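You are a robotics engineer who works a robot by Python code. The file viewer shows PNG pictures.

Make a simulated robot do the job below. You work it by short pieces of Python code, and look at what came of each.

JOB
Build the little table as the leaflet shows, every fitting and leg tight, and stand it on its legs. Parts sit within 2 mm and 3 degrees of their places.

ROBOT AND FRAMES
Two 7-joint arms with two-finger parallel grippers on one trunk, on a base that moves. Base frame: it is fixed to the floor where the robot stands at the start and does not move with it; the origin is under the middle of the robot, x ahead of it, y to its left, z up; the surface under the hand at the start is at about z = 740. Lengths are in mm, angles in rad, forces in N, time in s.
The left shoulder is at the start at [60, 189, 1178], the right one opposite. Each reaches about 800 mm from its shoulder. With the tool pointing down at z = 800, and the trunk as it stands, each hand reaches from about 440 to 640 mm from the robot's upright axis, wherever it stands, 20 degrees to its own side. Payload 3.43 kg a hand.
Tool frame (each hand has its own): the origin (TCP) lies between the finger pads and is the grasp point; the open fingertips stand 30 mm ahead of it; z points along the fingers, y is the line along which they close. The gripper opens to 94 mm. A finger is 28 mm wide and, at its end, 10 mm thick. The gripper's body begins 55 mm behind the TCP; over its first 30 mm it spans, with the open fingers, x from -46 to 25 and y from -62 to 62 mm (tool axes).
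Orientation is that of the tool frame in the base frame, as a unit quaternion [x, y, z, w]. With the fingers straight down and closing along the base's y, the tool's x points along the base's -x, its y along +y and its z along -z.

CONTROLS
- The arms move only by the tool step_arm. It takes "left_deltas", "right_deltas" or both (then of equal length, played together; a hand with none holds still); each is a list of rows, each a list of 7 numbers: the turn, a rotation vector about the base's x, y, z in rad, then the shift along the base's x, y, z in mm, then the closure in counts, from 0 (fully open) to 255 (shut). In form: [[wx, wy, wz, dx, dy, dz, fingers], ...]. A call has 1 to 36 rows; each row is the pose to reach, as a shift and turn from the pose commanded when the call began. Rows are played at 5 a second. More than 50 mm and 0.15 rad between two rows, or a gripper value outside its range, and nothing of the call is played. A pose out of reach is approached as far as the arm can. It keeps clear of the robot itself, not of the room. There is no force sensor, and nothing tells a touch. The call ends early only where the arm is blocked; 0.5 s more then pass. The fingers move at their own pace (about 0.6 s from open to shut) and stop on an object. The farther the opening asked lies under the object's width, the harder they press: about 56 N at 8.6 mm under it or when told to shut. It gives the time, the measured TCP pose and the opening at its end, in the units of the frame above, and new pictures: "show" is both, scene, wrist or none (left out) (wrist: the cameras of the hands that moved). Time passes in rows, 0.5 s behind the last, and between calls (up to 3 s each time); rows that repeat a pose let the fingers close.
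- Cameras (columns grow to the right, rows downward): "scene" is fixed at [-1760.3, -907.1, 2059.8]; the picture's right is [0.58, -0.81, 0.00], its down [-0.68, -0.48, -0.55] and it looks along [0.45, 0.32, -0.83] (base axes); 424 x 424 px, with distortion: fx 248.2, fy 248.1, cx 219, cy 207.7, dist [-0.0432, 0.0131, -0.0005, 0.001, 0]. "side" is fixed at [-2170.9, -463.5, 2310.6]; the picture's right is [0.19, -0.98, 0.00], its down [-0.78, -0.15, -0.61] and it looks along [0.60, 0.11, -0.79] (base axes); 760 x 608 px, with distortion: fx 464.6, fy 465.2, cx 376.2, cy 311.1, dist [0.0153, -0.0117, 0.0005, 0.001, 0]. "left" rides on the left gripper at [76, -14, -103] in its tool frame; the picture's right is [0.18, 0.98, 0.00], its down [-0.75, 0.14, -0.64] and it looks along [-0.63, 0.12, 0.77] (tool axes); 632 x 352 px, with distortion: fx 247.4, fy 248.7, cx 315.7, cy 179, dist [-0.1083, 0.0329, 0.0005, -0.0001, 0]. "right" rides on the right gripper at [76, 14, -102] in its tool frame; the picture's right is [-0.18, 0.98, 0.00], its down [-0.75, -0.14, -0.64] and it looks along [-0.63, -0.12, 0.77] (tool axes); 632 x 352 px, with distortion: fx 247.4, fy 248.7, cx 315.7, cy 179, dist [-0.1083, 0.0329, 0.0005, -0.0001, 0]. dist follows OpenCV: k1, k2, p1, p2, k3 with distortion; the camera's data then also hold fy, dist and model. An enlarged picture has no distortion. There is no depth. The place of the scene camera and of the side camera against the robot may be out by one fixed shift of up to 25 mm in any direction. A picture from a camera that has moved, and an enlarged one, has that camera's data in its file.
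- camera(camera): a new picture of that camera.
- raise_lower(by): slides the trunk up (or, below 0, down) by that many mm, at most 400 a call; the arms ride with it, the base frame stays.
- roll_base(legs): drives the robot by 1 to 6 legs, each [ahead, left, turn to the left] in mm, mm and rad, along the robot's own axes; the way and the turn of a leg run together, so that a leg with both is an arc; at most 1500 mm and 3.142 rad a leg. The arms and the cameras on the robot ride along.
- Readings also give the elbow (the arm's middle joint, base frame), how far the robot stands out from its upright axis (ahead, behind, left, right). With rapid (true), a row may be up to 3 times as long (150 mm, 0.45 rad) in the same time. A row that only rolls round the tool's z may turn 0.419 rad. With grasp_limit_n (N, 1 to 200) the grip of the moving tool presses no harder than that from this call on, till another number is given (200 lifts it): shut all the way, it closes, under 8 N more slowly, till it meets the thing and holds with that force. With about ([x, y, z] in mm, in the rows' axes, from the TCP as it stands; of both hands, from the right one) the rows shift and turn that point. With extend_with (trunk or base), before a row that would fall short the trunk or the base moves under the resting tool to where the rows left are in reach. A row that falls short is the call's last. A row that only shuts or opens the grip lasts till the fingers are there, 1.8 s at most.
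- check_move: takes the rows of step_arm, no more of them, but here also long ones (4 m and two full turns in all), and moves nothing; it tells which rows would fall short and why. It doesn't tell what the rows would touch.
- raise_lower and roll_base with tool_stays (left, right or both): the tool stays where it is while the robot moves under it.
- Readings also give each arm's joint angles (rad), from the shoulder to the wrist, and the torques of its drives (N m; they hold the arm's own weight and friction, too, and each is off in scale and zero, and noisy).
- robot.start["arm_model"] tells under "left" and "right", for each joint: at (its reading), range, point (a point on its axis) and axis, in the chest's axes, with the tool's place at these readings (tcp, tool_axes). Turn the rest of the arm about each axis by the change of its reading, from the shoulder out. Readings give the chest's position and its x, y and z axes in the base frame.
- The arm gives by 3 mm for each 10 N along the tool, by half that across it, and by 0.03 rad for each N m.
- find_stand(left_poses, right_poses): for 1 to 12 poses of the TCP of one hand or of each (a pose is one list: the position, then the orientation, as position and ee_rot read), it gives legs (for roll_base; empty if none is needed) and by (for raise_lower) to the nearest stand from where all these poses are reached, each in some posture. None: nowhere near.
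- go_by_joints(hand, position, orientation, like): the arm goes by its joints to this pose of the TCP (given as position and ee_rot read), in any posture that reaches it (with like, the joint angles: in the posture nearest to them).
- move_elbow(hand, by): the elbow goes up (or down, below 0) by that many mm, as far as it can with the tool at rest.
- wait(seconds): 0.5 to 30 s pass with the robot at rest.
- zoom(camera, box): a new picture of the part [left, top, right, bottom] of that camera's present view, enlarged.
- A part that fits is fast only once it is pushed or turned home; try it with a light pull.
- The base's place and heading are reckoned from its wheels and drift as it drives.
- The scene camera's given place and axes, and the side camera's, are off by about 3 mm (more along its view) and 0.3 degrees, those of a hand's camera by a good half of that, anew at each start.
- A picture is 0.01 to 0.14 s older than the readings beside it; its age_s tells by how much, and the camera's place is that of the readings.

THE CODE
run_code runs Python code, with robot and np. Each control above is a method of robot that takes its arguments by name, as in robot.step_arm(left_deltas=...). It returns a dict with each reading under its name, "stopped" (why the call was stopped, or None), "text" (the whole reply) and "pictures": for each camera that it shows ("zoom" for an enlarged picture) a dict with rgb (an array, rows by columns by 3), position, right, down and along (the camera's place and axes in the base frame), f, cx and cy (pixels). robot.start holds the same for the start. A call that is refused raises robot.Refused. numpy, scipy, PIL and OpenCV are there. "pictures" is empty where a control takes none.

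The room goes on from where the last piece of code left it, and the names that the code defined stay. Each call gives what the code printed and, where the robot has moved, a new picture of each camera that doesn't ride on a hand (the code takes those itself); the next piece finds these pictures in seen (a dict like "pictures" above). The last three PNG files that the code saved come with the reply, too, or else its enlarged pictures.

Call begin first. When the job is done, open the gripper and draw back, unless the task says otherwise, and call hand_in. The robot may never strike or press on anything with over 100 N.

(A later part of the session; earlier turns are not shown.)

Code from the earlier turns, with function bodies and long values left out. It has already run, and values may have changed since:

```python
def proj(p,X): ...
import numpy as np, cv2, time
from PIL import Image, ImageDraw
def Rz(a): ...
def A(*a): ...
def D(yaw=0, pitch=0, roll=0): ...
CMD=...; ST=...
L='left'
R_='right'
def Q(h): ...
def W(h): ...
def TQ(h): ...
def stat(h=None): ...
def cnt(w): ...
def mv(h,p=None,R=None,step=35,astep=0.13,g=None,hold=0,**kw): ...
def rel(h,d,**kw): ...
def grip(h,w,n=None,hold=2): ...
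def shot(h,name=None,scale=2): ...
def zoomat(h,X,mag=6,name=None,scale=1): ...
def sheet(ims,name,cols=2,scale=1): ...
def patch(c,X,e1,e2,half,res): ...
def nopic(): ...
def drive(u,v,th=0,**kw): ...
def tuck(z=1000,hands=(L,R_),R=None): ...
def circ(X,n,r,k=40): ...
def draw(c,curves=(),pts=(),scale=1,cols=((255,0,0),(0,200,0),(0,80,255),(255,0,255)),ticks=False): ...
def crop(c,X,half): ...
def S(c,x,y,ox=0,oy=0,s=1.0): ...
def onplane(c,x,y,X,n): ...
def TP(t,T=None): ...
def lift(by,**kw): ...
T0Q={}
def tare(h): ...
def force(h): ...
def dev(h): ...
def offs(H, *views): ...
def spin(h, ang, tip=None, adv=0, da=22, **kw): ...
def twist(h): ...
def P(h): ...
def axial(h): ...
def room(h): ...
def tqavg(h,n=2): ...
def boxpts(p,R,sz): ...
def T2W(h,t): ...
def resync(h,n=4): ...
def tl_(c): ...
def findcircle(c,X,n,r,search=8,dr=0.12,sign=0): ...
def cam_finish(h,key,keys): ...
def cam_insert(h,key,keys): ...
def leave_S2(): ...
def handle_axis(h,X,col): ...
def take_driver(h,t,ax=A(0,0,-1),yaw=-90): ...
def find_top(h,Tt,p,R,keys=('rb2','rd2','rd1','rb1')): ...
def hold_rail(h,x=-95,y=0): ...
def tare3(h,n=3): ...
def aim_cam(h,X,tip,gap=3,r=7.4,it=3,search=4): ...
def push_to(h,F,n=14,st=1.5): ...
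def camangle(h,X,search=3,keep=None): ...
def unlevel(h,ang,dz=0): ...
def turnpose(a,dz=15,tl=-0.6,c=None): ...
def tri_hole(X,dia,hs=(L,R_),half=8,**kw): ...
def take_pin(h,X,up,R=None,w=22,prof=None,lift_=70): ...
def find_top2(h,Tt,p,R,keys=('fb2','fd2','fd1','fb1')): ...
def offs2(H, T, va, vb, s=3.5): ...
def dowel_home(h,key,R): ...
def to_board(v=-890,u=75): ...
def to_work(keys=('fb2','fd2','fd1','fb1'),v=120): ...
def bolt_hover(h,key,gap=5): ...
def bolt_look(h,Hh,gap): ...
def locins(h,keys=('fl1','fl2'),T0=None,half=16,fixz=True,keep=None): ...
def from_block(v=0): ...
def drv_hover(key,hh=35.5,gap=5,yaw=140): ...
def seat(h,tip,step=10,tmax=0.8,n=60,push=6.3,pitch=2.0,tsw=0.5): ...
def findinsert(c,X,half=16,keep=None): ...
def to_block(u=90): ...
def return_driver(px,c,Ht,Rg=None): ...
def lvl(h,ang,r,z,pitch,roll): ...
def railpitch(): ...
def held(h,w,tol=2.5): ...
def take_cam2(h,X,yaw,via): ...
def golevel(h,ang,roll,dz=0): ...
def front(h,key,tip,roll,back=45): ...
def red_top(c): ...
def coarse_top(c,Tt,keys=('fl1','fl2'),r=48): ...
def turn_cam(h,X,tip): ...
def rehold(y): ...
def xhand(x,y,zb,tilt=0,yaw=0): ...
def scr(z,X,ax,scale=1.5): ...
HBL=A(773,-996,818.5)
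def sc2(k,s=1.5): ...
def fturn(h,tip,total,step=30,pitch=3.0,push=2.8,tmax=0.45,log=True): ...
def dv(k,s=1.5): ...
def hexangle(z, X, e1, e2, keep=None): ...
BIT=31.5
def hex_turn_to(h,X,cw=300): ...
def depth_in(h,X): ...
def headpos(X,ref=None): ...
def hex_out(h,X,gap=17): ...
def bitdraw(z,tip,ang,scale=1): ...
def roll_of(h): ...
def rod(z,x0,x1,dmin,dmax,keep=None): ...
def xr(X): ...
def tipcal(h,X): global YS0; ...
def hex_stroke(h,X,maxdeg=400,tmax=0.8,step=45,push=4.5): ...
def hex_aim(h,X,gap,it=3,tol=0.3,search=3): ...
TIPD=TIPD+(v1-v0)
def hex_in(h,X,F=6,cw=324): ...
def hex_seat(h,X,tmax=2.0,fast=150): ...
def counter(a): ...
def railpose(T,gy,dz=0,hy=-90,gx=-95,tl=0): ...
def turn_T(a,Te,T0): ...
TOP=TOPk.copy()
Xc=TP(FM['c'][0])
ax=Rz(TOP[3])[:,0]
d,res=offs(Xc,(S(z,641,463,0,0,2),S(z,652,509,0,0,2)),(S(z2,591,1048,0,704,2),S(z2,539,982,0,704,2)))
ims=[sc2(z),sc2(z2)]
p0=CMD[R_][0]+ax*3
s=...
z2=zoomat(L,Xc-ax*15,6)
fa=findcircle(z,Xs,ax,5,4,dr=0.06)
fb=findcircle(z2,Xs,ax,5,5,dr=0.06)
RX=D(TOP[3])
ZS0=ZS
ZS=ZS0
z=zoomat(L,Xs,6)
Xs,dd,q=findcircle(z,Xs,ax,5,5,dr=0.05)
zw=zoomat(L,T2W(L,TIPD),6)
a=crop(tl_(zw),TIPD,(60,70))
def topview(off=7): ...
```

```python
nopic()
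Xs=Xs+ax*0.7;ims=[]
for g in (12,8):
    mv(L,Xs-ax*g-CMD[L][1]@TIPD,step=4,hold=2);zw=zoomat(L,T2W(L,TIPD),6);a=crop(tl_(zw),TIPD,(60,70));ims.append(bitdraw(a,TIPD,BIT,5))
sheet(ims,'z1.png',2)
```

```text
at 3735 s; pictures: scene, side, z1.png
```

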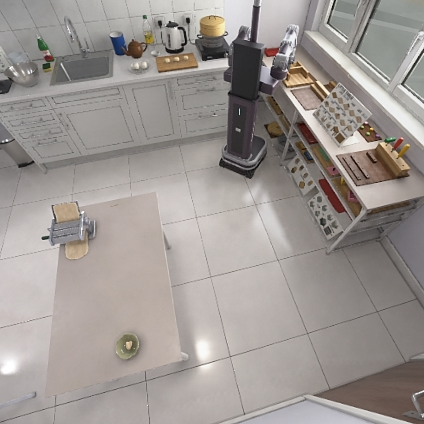

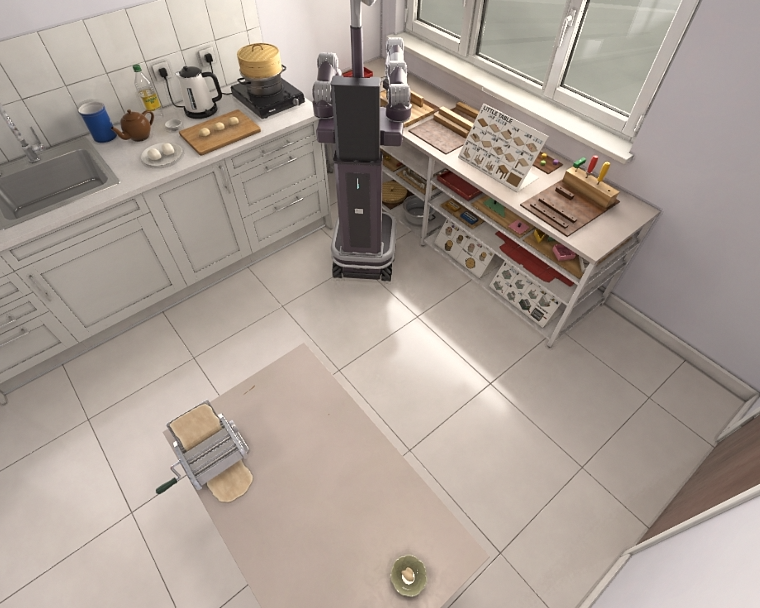

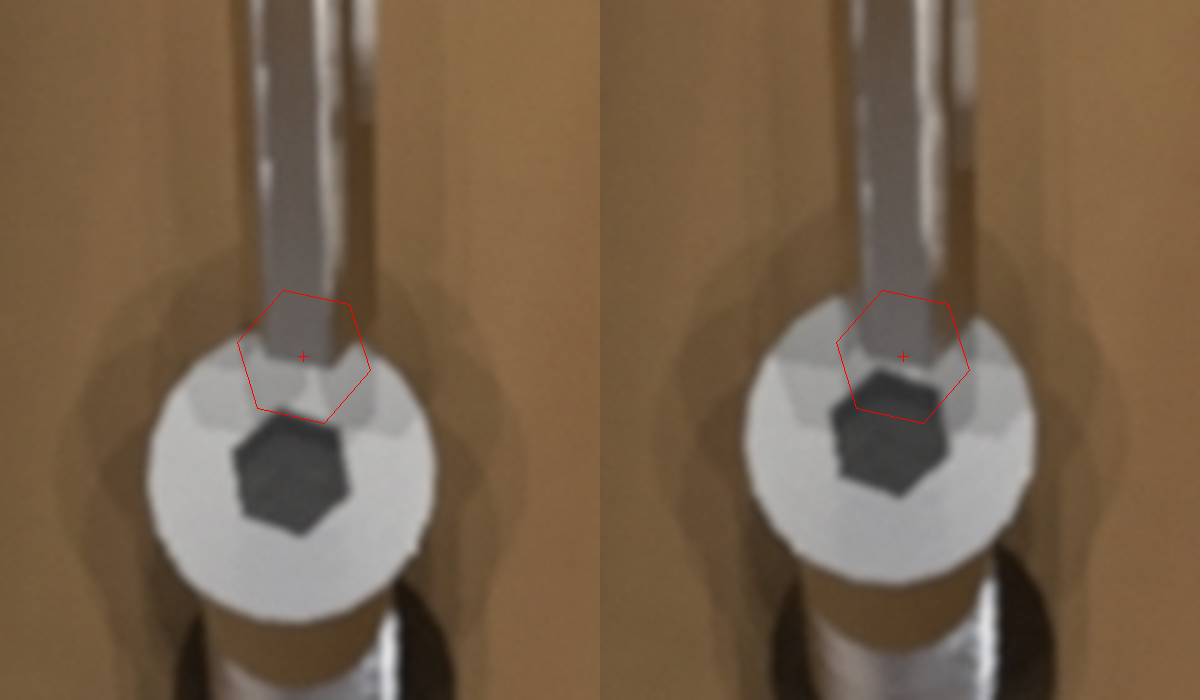

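```python
nopic()
v1=onplane(a,*S(a,931,368,600,0,5)[1:],TIPD,A(0,0,1));v0=onplane(a,*S(a,924,423,600,0,5)[1:],TIPD,A(0,0,1));TIPD=TIPD+(v1-v0);print(TIPD)
mv(L,Xs-ax*20-CMD[L][1]@TIPD,step=6,hold=2);ims=[]
for n in range(5):
    Xs=hex_in(L,Xs)
    Xs,tot,t=hex_stroke(L,Xs,tmax=1.2,step=45)
    hex_out(L,Xs,20);ims.append(topview(15 if (Xc-Xs)@ax>17 else 7))
    if t>1.2 or W(L)>27.3: break
sheet(ims,'z1.png',3);stat()
```

```text
[  0.39   0.02 134.3 ]
in (2.2, 0.0) try 0 e 6.6 tipx 0.39 out 28.3 w 26.3
stroke 299 [0.24, 0.13, 0.21, 0.27, 0.28, 0.29, 0.33] [8.9 3.6] w 26.3
in (2.5, -0.0) try 0 e -4.1 tipx 0.39 out 25.8 w 26.3
stroke 303 [0.23, 0.34, 0.35, 0.38, 0.34, 0.42, 0.46] [11.3  3.8] w 26.3
in (2.7, -0.1) try 0 e -3.3 tipx 0.39 out 23.3 w 26.3
stroke 305 [0.41, 0.29, 0.42, 0.52, 0.54, 0.57, 0.53] [11.3  4. ] w 26.3
in (2.7, -0.1) try 0 e -3.5 tipx 0.39 out 20.7 w 26.4
stroke 305 [0.53, 0.58, 0.47, 0.62, 0.68, 0.64, 0.68] [10.1  3.6] w 26.4
in (2.8, -0.1) try 0 e -3.8 tipx 0.39 out 18.2 w 26.5
stroke 305 [0.6, 0.42, 0.67, 0.68, 0.7, 0.79, 0.76] [13.1  4. ] w 26.8
left p [271.71 364.66 800.3 ] err [ 0.47 -0.   -1.48] rerr [-0.06 -0.34  0.18] w 26.8 q [-0.04  1.02  1.18  1.15 -0.77 -1.73 -2.74]
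right p [481.75 364.15 836.5 ] err [ 2.57 -0.76 -0.4 ] rerr [-0.36 -0.02  0.01] w 17.2 q [-0.14  1.24 -0.22  1.35 -0.01  0.76  0.94]
base [-5.98 36.8   0.8 ] chest z 1110.5 t 3881.8
at 3882 s; pictures: scene, side, z1.png
```

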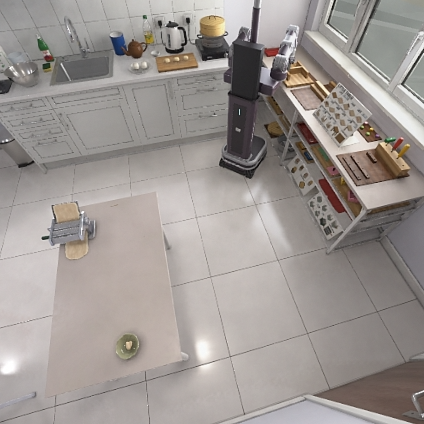

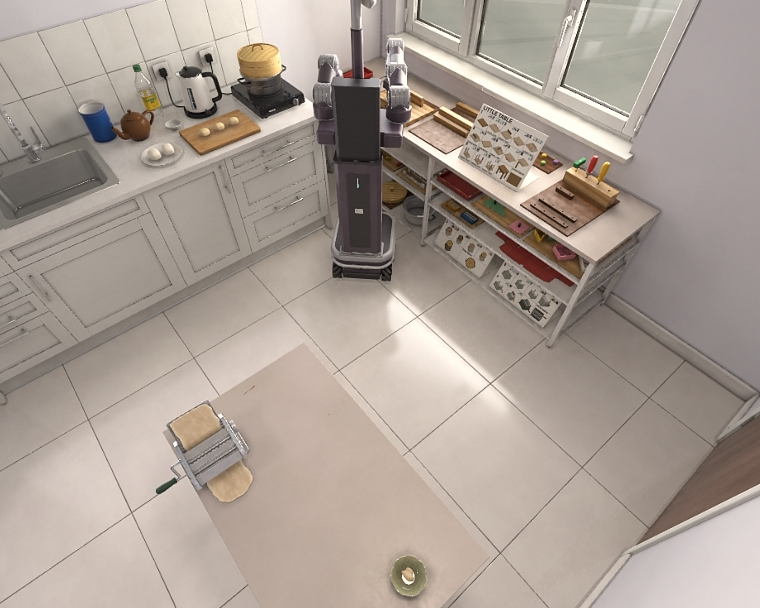

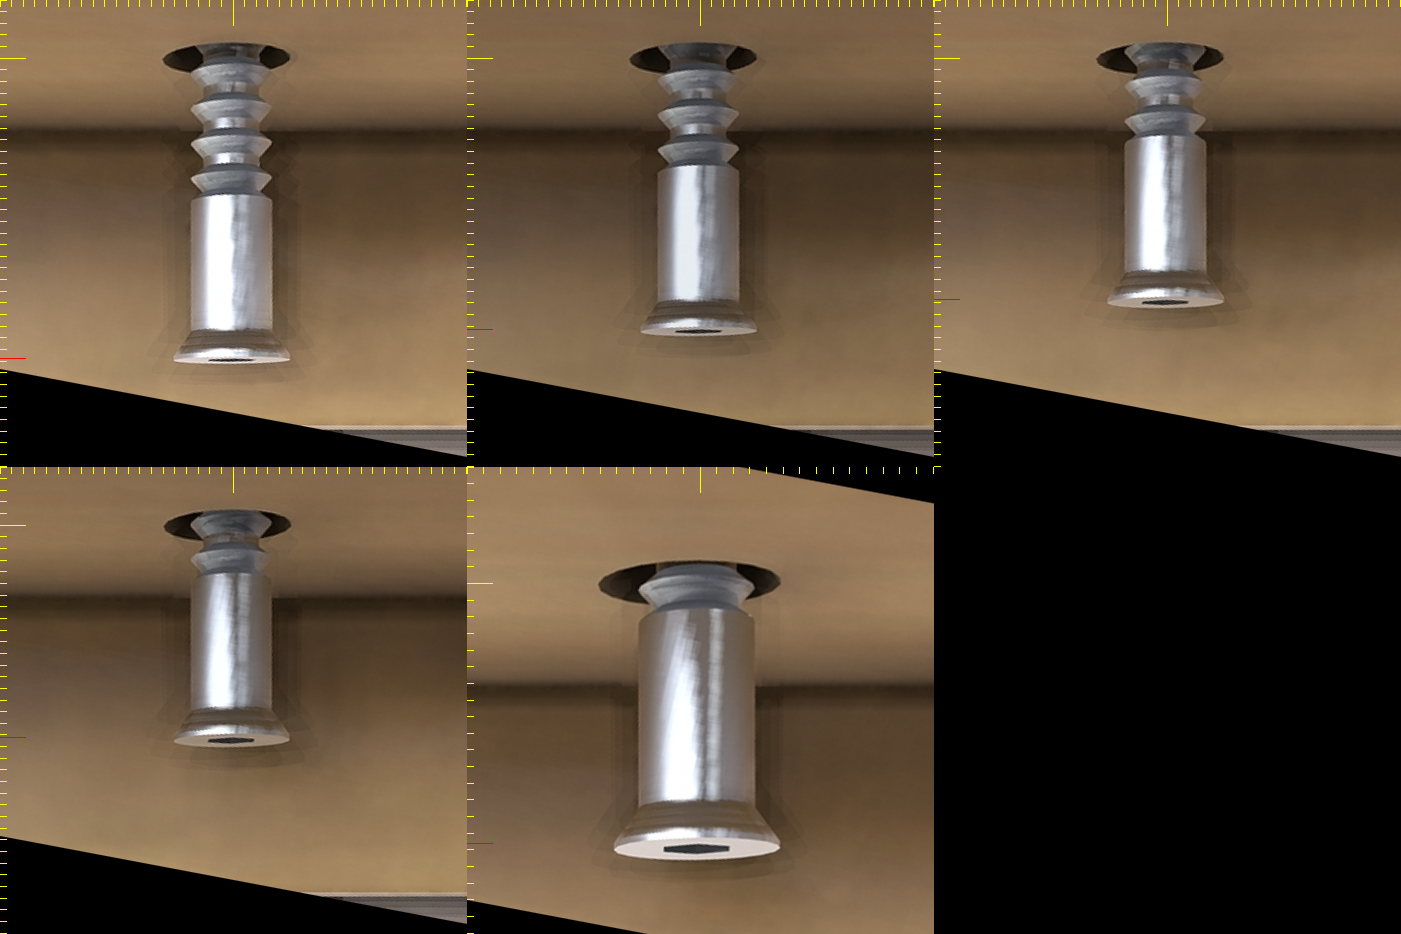

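```python
nopic()
Xs=Xs-ax*0.3;ims=[]
for n in range(5):
    Xs=hex_in(L,Xs)
    Xs,tot,t=hex_stroke(L,Xs,tmax=1.6,step=45)
    hex_out(L,Xs,20);ims.append(topview())
    if t>1.6 or W(L)>27.3: break
sheet(ims,'z1.png',3);stat()
```

```text
in (3.0, -0.1) try 0 e -3.7 tipx 0.39 out 15.9 w 26.8
stroke 306 [0.69, 0.76, 0.64, 0.77, 0.85, 0.81, 0.84] [8.  4.3] w 26.8
in (3.1, -0.1) try 0 e -5.1 tipx 0.39 out 13.4 w 26.8
stroke 306 [0.81, 0.89, 0.92, 0.95, 0.97, 1.04, 0.96] [9.8 3.3] w 26.8
in (3.2, -0.1) try 0 e -5.5 tipx 0.39 out 10.8 w 26.8
stroke 308 [0.94, 0.96, 1.02, 0.82, 1.02, 0.97, 0.85] [10.4  3.2] w 26.8
in (3.3, -0.1) try 0 e -4.6 tipx 0.39 out 8.3 w 26.8
stroke 308 [1.01, 1.1, 0.91, 1.07, 1.17, 1.21, 1.19] [11.2  4.8] w 26.8
in (3.0, -0.1) try 0 e -5.7 tipx 0.39 out 5.7 w 26.8
stroke 307 [1.01, 1.21, 1.1, 1.23, 1.26, 1.32, 1.2] [13.4  2.9] w 26.8
left p [286.21 364.86 800.2 ] err [ 2.44 -1.51 -0.58] rerr [-0.08 -0.12  0.12] w 26.8 q [-0.09  1.02  1.15  1.15 -0.72 -1.71 -2.74]
right p [479.56 364.12 835.8 ] err [ 0.38 -0.79 -1.1 ] rerr [0.11 0.04 0.01] w 17.2 q [-0.14  1.24 -0.22  1.36  0.    0.76  0.94]
base [-5.98 36.8   0.8 ] chest z 1108.9 t 4035.3
at 4035 s; pictures: scene, side, z1.png
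```

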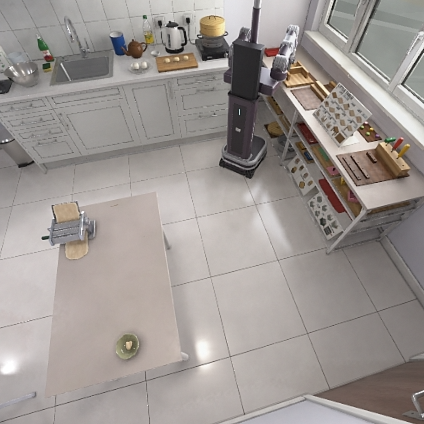

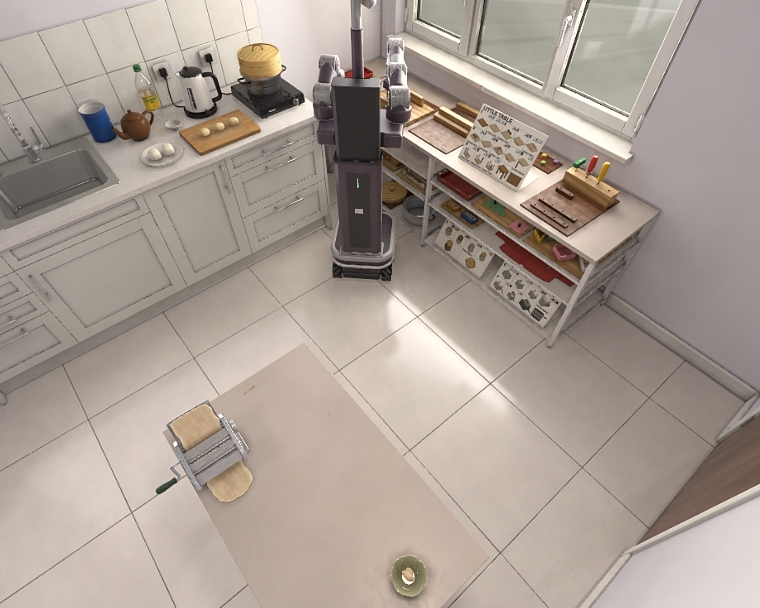

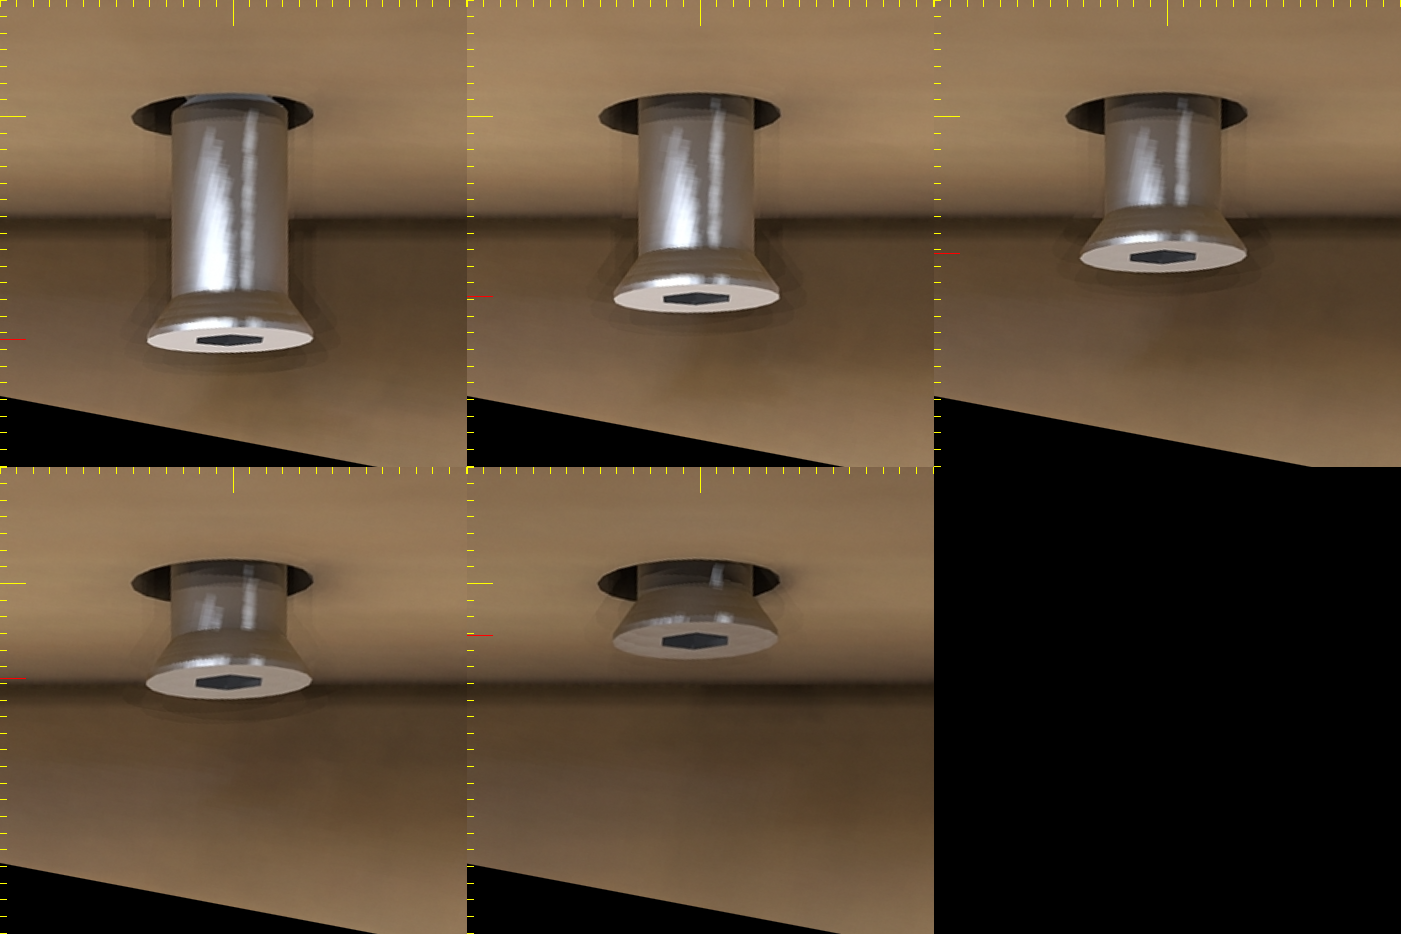

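```python
nopic()
Xs=Xs-ax*0.3
Xs=hex_in(L,Xs);Xs,tot,t=hex_stroke(L,Xs,maxdeg=240,tmax=1.65,step=30);hex_out(L,Xs,20);ims=[topview()]
Xs=hex_in(L,Xs);Xs=hex_seat(L,Xs,fast=90)
sheet(ims+[topview(),zoomat(L,Xs,6)],'z1.png',3);stat()
```

```text
in (3.1, -0.1) try 0 e -6.4 tipx 0.39 out 3.4 w 26.8
stroke 240 [1.29, 1.16, 1.21, 1.3, 1.38, 1.36, 1.24, 1.31] [11.8  4.5] w 26.8
in (3.1, -0.2) try 0 e -6.6 tipx 0.39 out 1.4 w 26.8
30:1.23/2.3/26.8 60:1.08/1.9/26.8 90:1.20/2.5/26.8 98:1.03/2.2/26.8 106:1.35/2.4/26.8 114:1.36/2.2/26.8 122:1.10/2.3/26.8 130:1.14/2.2/26.8 138:1.46/2.3/26.8 146:1.32/2.2/26.8 154:1.41/2.4/26.8 162:1.36/2.3/26.8 170:1.40/2.4/26.8 178:1.44/2.5/26.8 186:1.49/2.5/26.8 194:1.47/2.1/26.8 202:1.54/2.2/26.8 210:1.74/2.8/26.8 214:1.58/3.1/26.8 222:1.87/3.0/26.8 226:2.04/3.1/26.9 [14.1  6.2]
left p [312.4  365.76 800.1 ] err [-6.16 -0.87 -0.7 ] rerr [-3.11 -0.2   0.64] w 26.9 q [-0.16  1.1   0.98  1.22 -0.64 -1.7  -1.11]
right p [481.26 364.51 836.2 ] err [ 2.08 -0.4  -0.7 ] rerr [0.79 0.19 0.01] w 17.2 q [-0.13  1.24 -0.22  1.36  0.01  0.75  0.93]
base [-5.91 36.72  0.8 ] chest z 1109.0 t 4089.6
at 4090 s; pictures: scene, side, z1.png
```

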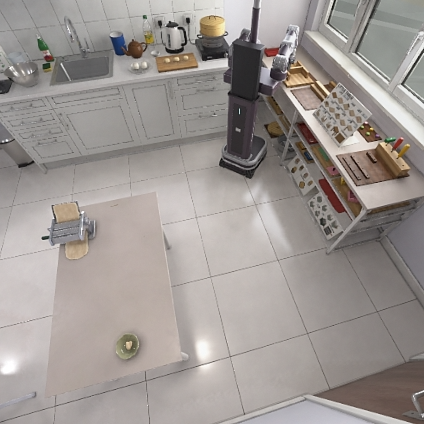

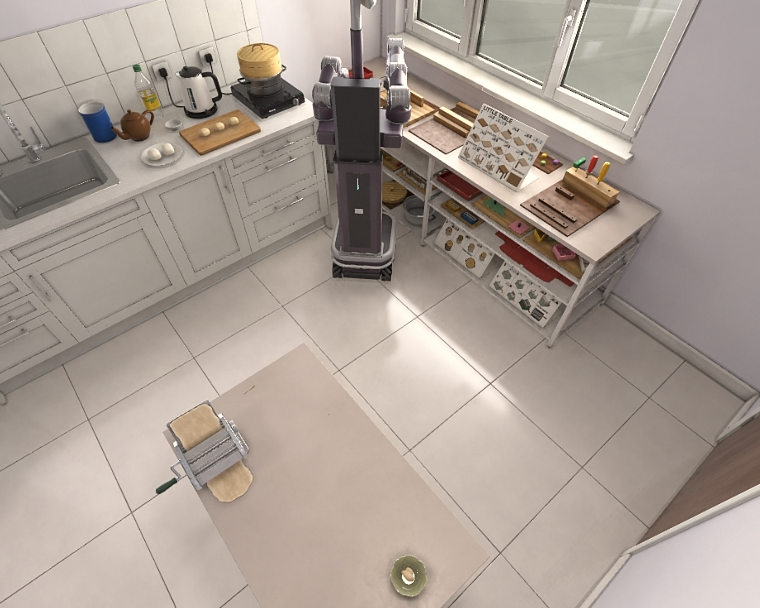

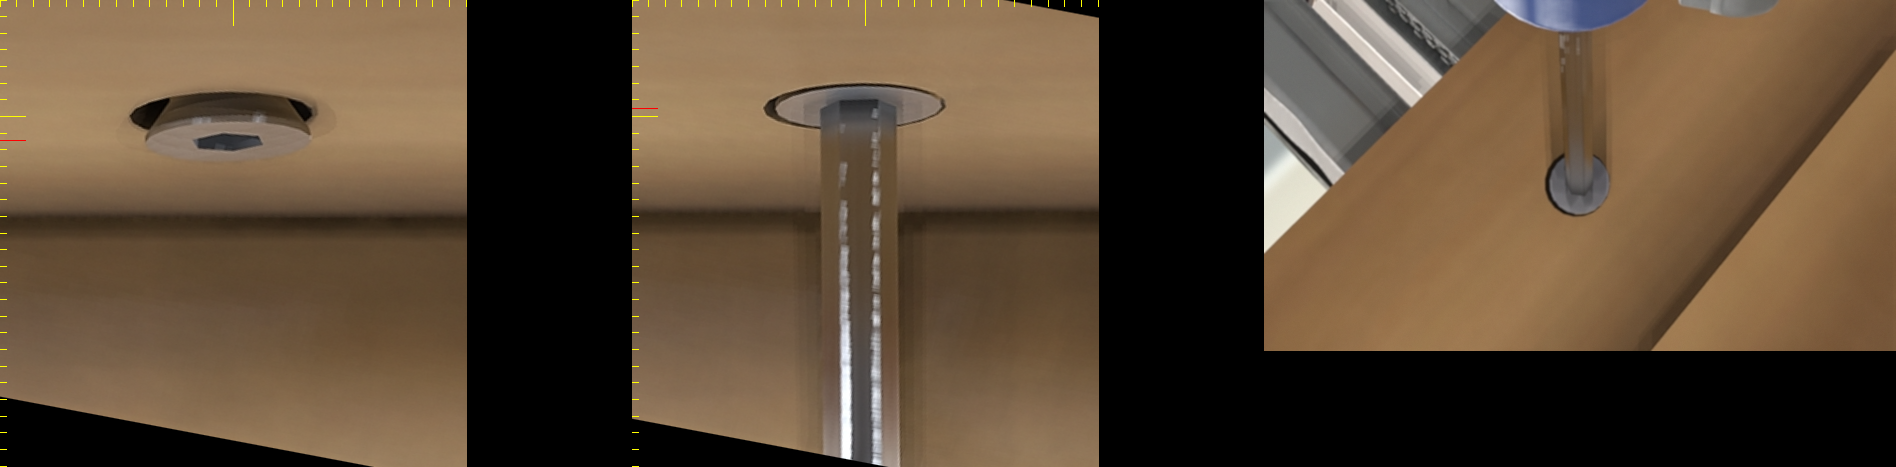

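```python
nopic()
for i in range(14):
    spin(L,2,TIPD,dev=25);t=tqavg(L,3);print(round(t,2),round(twist(L),1),W(L),np.round(axial(L),1))
    if t>2.42 or W(L)>27.4: break
sheet([zoomat(L,Xs,6),topview()],'z1.png',2,1.4)
```

```text
1.98 3.1 26.9 [13.8  6. ]
1.88 2.8 26.9 [13.7  6. ]
1.99 2.8 26.8 [13.8  5.6]
1.92 2.7 26.8 [14.8  5.5]
2.05 2.9 26.8 [13.7  5.4]
2.06 3.1 26.8 [13.6  5.3]
2.05 3.1 26.8 [14.3  4.8]
2.18 3.5 26.9 [12.3  6.4]
2.04 3.4 26.9 [12.4  5.1]
2.16 3.3 26.9 [12.4  5. ]
2.11 3.0 26.9 [15.3  5. ]
2.19 3.2 26.9 [14.7  6. ]
2.34 3.5 26.9 [14.1  6.1]
2.34 3.6 26.9 [13.3  6. ]
at 4107 s; pictures: scene, side, z1.png
```

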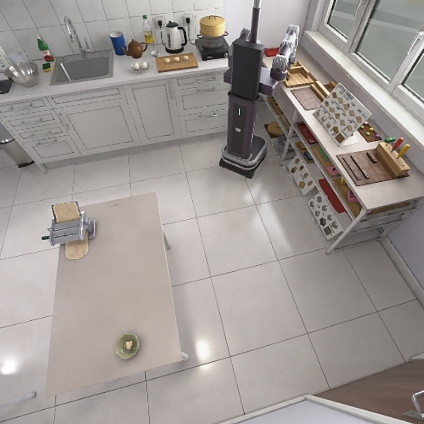

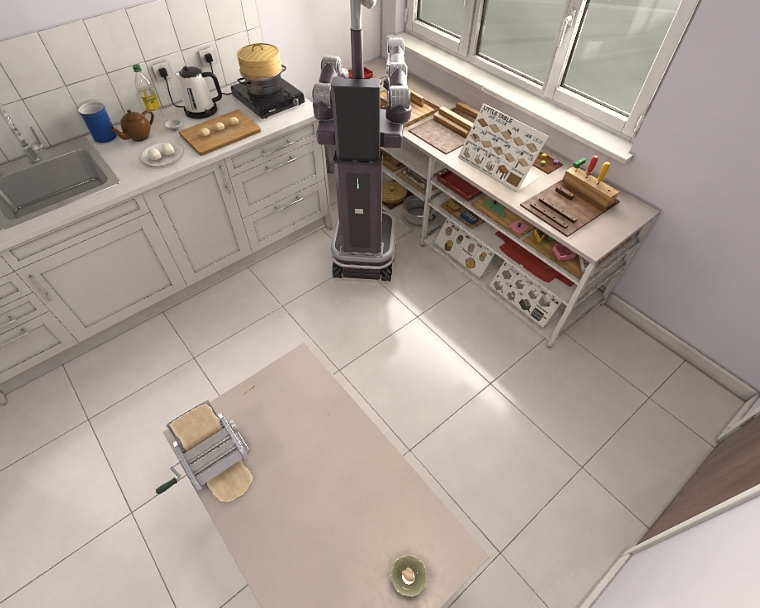

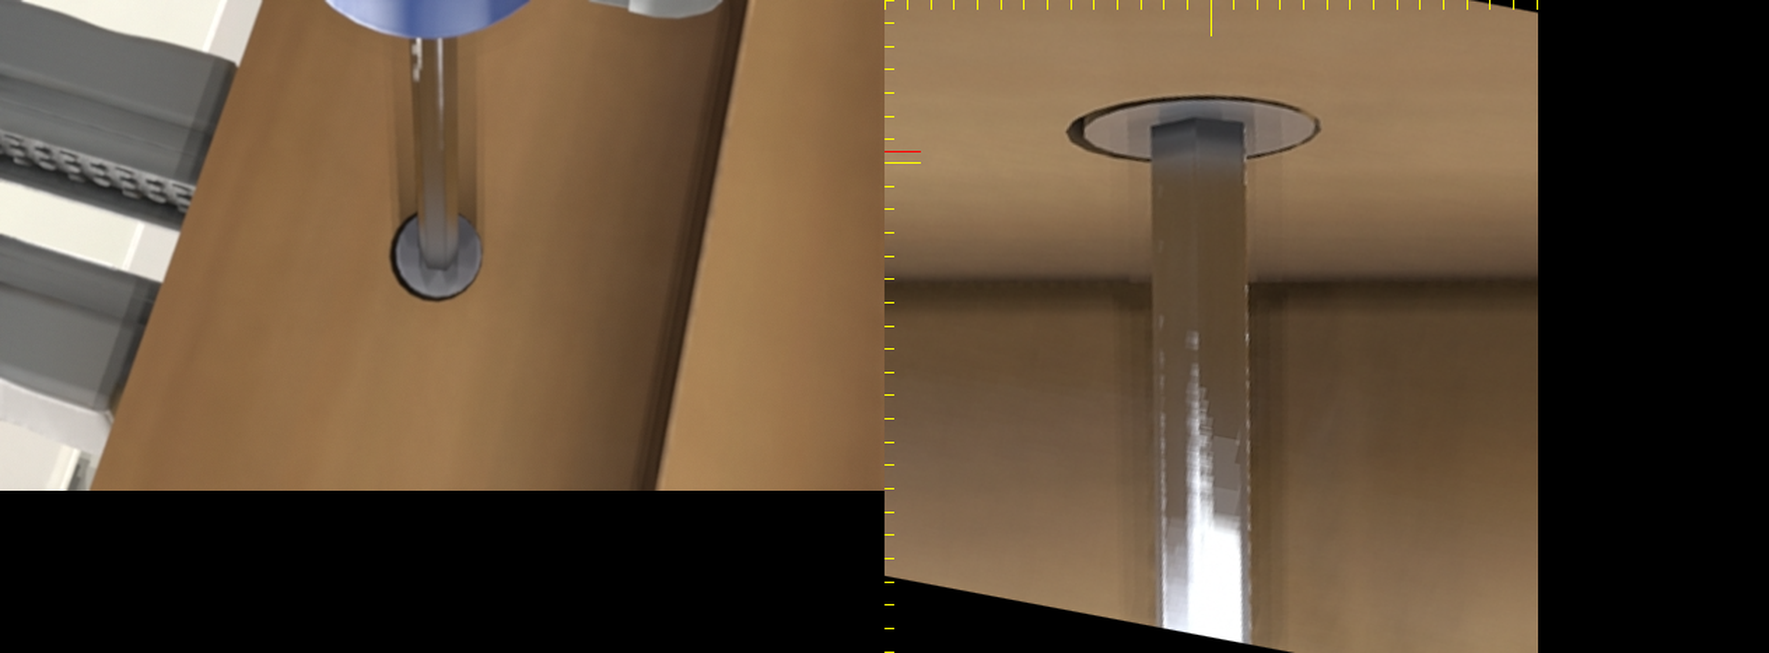

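```python
nopic()
def jointview():
    z=tl_(zoomat(R_,T2W(R_,(22,0,6)),6));im,ok,s=patch(z,A(24,0,6.0),A(0,-1,0),A(1,0,0),12,0.04);return im
ims=[jointview()]
for i in range(6):
    spin(L,2,TIPD,dev=25);t=tqavg(L,3);print(round(t,2),round(twist(L),1),W(L),np.round(axial(L),1))
    if t>2.6 or W(L)>27.4: break
ims.append(jointview());sheet(ims+[topview()],'z1.png',3)
```

```text
2.2 3.6 26.9 [12.9  6. ]
2.41 3.3 26.9 [13.   5.9]
2.24 3.3 26.9 [12.5  5.9]
2.41 3.3 26.9 [13.2  5.9]
2.42 3.5 26.9 [12.1  5.8]
2.29 3.6 26.9 [12.1  4.9]
at 4114 s; pictures: scene, side, z1.png
```

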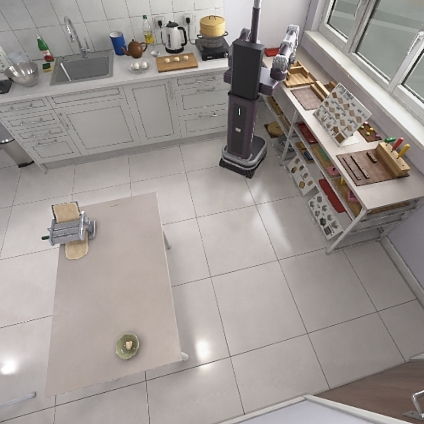

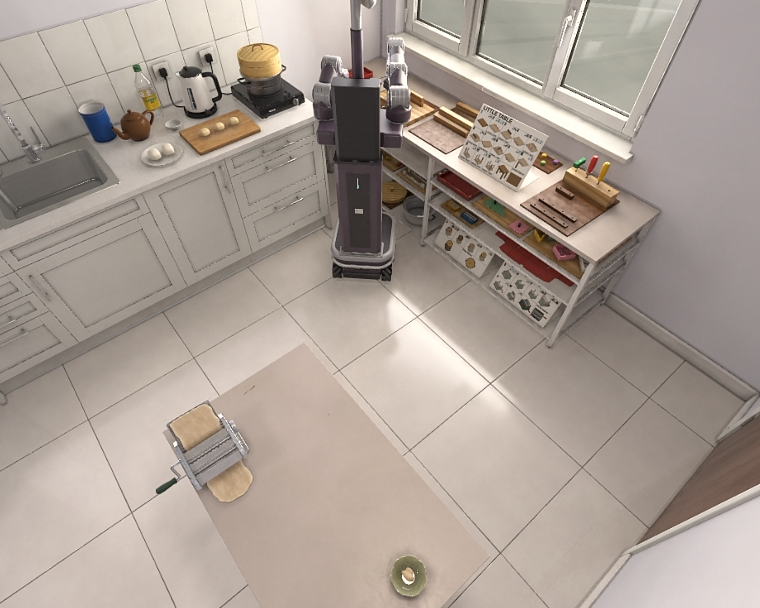

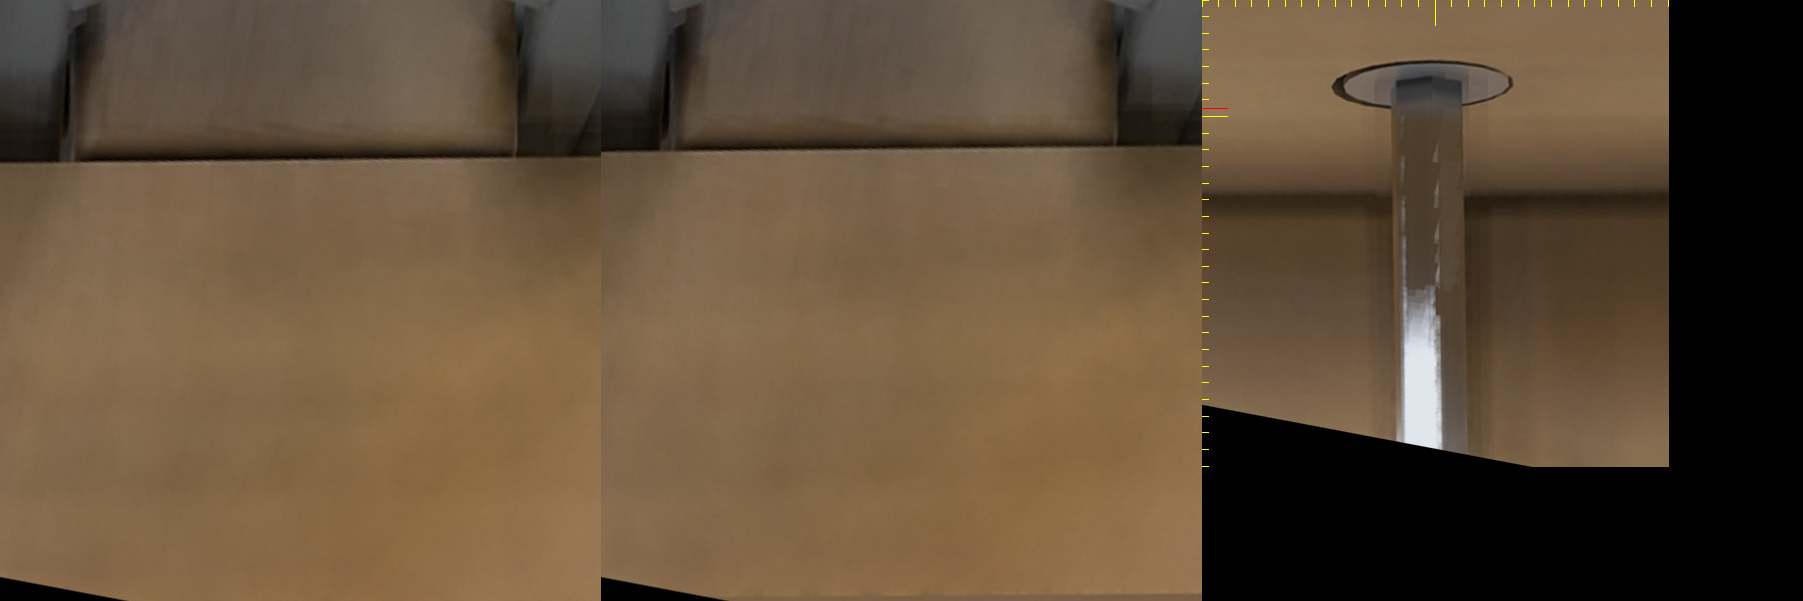

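```python
nopic()
spin(L,-4,TIPD,dev=25);hex_out(L,Xs,12);zw=zoomat(L,T2W(L,TIPD),6);a=crop(tl_(zw),TIPD,(60,70));rel(L,-ax*25,step=8)
grip(R_,50,hold=3);rel(R_,(0,0,40),step=15);resync(R_);mv(R_,TP((-70,-14,165)),RX,g=cnt(94),hold=2)
T=locins(R_,('fl1','fl2','rl1','rl2'),TOP,half=10)
c=shot(R_);za=zoomat(R_,TP((-95,0,45)),5);zb=zoomat(R_,TP((86,0,60)),6)
if T is not None: TOP=T.copy();TOPk=T.copy()
bx=[boxpts(TP((0,0,30)),Rz(TOP[3]),(172,18,60)),circ(TP((-104,0,30.2)),ax,5.4)]
sheet([draw(k,bx,scale=1.5) for k in (c,za,zb)]+[bitdraw(a,TIPD,BIT,3.7)],'z2.png',2)
resync(L);unlevel(L,22,20)
lift(1258-ST['chest position'][2]); tuck(1080); leave_S2(); drive(0,-820,0);drive(0,-880,-np.pi/2);drive(90,-880,-np.pi/2)
mv(L,A(600,-980,1110),D(-90)); mv(L,A(HBL[0]-55,HBL[1]+10,1110),D(-90),hold=2); c=shot(L,'z1.png');print(proj(c,HBL)*2)
```

```text
resync right [ 0.26 -0.59  0.43] [ 0.1   0.22 -0.13]
locins ['fl1', 'fl2', 'rl1'] [550.19 364.34 770.9   -0.33] res 2.41
resync left [ 0.11 -0.4   0.18] [-0.06 -0.03  0.4 ]
[554.79 574.76]
at 4165 s; pictures: scene, side, z2.png, z1.png
```

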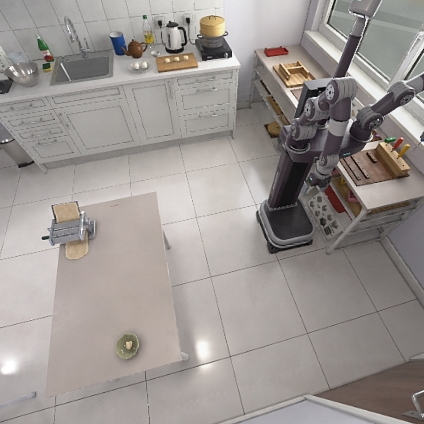

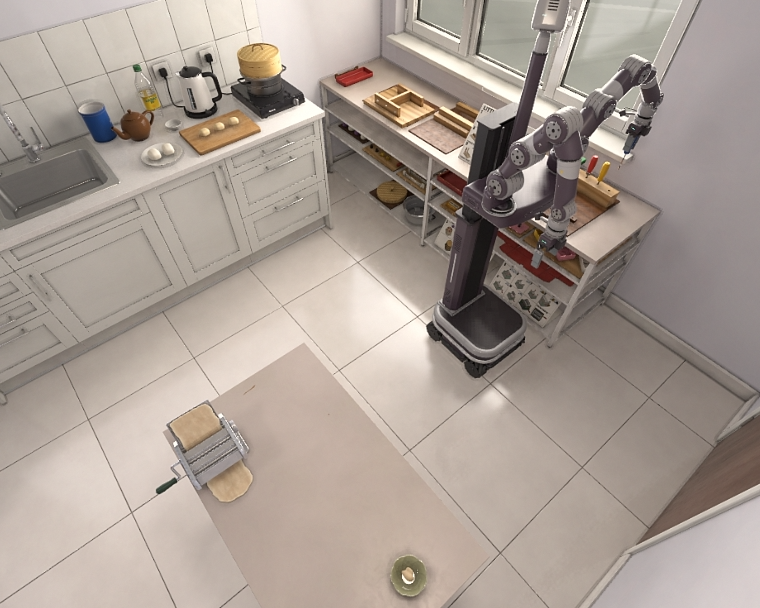

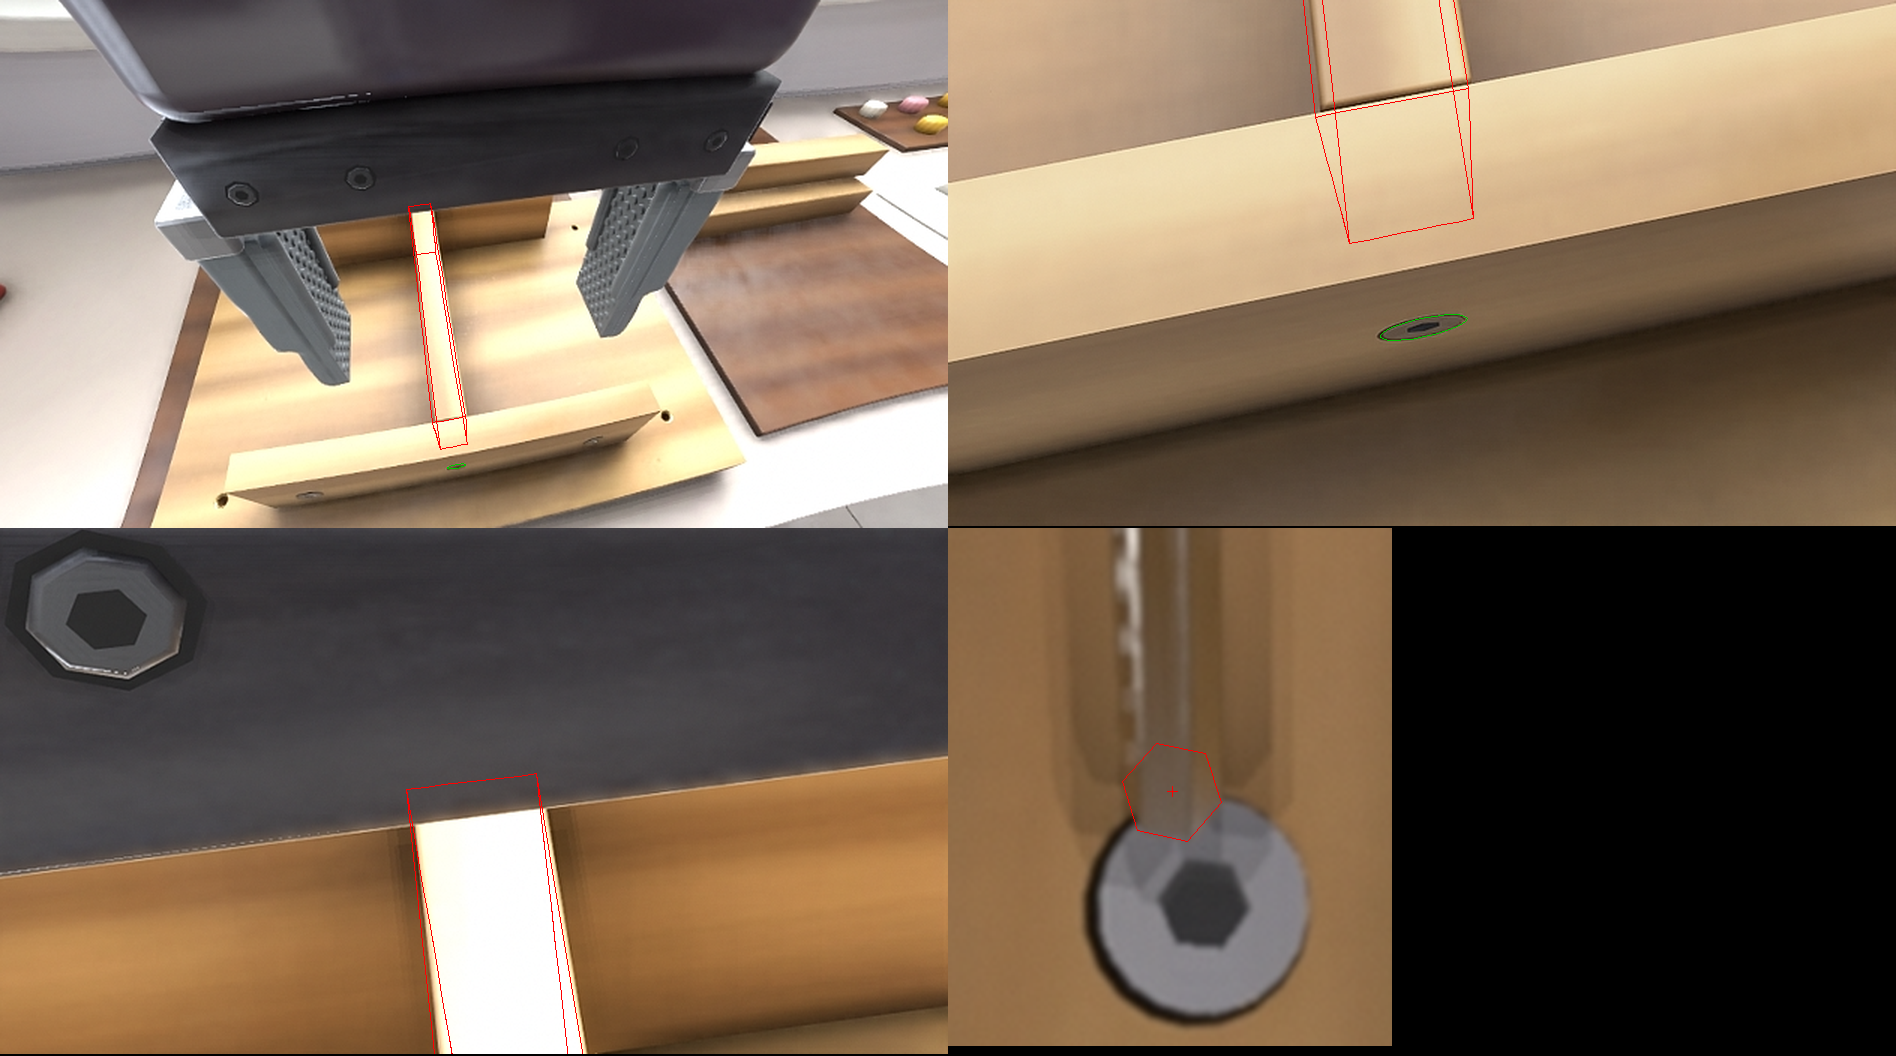

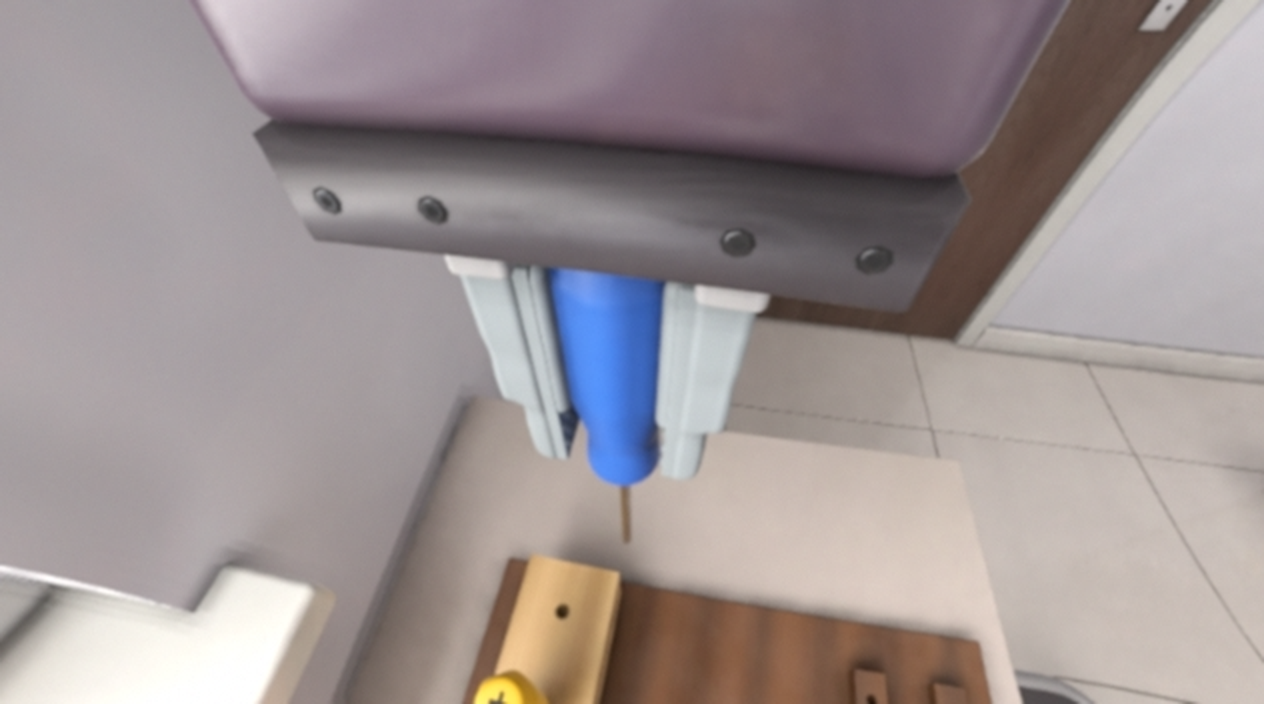

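```python
nopic()
return_driver((562,611),c,HBL)
mv(L,A(700,-930,1080),D(-90),g=cnt(94),hold=1);c=shot(L,'z1.png',1.5);stat()
```

```text
[ 761.04 -972.02  818.5 ] (array([ 762.02, -972.54,  818.5 ]), np.float64(10.82420911228759))
reanchor [ 10.98 -23.46] 0 base [ 102.16 -899.47   -1.57]
(array([ 775.22, -996.76,  818.5 ]), np.float64(10.761093652304261))
hole [ 775.22 -996.76  818.5 ]
stopped at tip z 756 (8.928346858372763, 0.9999999999998865)
left p [ 698.24 -930.65 1079.3 ] err [-1.76 -0.65 -0.7 ] rerr [-0.06  0.15 -0.14] w 93.8 q [ 1.64  0.53  0.26  1.71 -0.    0.65 -1.65]
right p [  -83.95 -1210.06  1080.2 ] err [ 0.21 -0.36  0.6 ] rerr [ 0.04  0.11 -0.  ] w 94.0 q [-0.01  0.35  0.03  2.51  0.01  0.25 -0.  ]
base [ 102.16 -899.47   -1.57] chest z 1252.5 t 4179.8
at 4180 s; pictures: scene, side, z1.png
```

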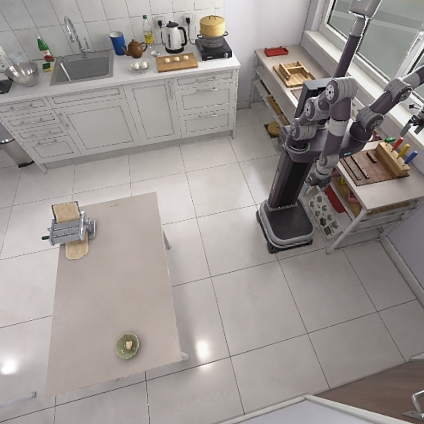

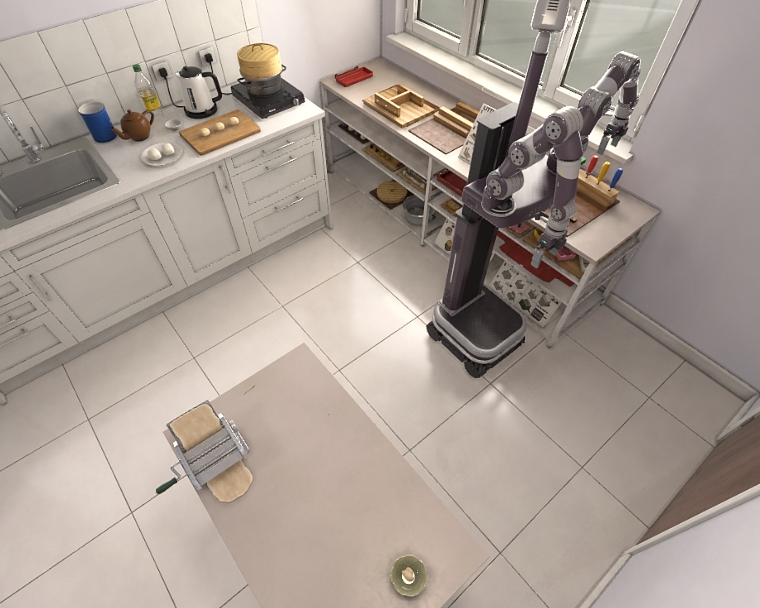

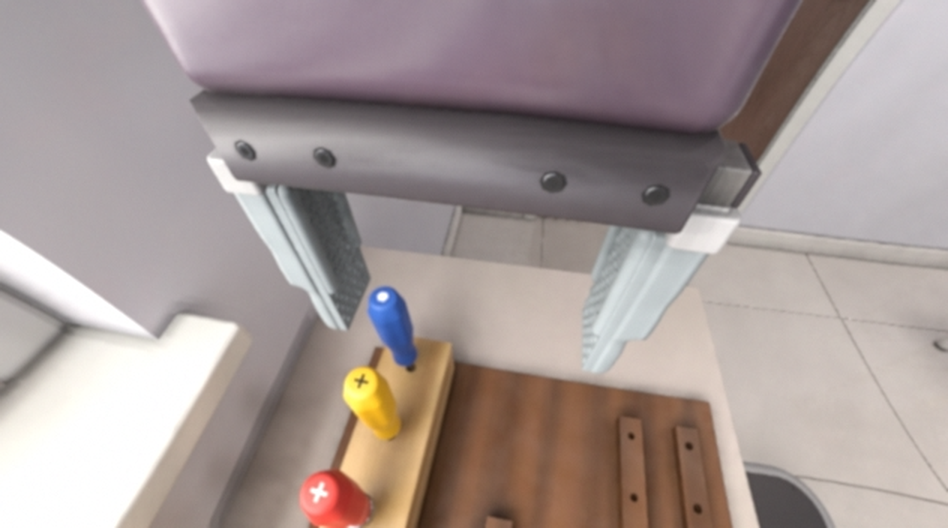

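```python
nopic()
mv(L,A(600,-950,1080),D(-90));tuck(1080);drive(50,-880,-np.pi/2);drive(50,20,-np.pi/2)
mv(L,A(480,-120,1080),D(-60));mv(L,A(520,150,1050),D(0));lift(1150-ST['chest position'][2]);mv(L,A(500,300,960),D(20),g=cnt(20),hold=2);resync(L);mv(L,A(500,300,960),D(20),hold=2)
c=shot(L,'z1.png',1.5);T=coarse_top(c,TOPk);stat()
```

```text
Traceback (most recent call last):
  File "code310", line 3, in <module>
    mv(L,A(480,-120,1080),D(-60));mv(L,A(520,150,1050),D(0));lift(1150-ST['chest position'][2]);mv(L,A(500,300,960),D(20),g=cnt(20),hold=2);resync(L);mv(L,A(500,300,960),D(20),hold=2)
                                                                                                ~~^^^^^^^^^^^^^^^^^^^^^^^^^^^^^^^^^^^^^^^^^
Stop: CHECK: left hand would fall short: row 2, 3, 4, 5, 6, 7 (row 2: joint 1 at its end (1 is at the shoulder); short by 29.0 mm and 0.07 rad; no clear posture reaches the last pose from here; it does with the base -200.0 mm ahead and 0.0 to the left; with extend_with the robot looks for a place from which the rows are in reach)
at 4200 s; pictures: scene, side
```

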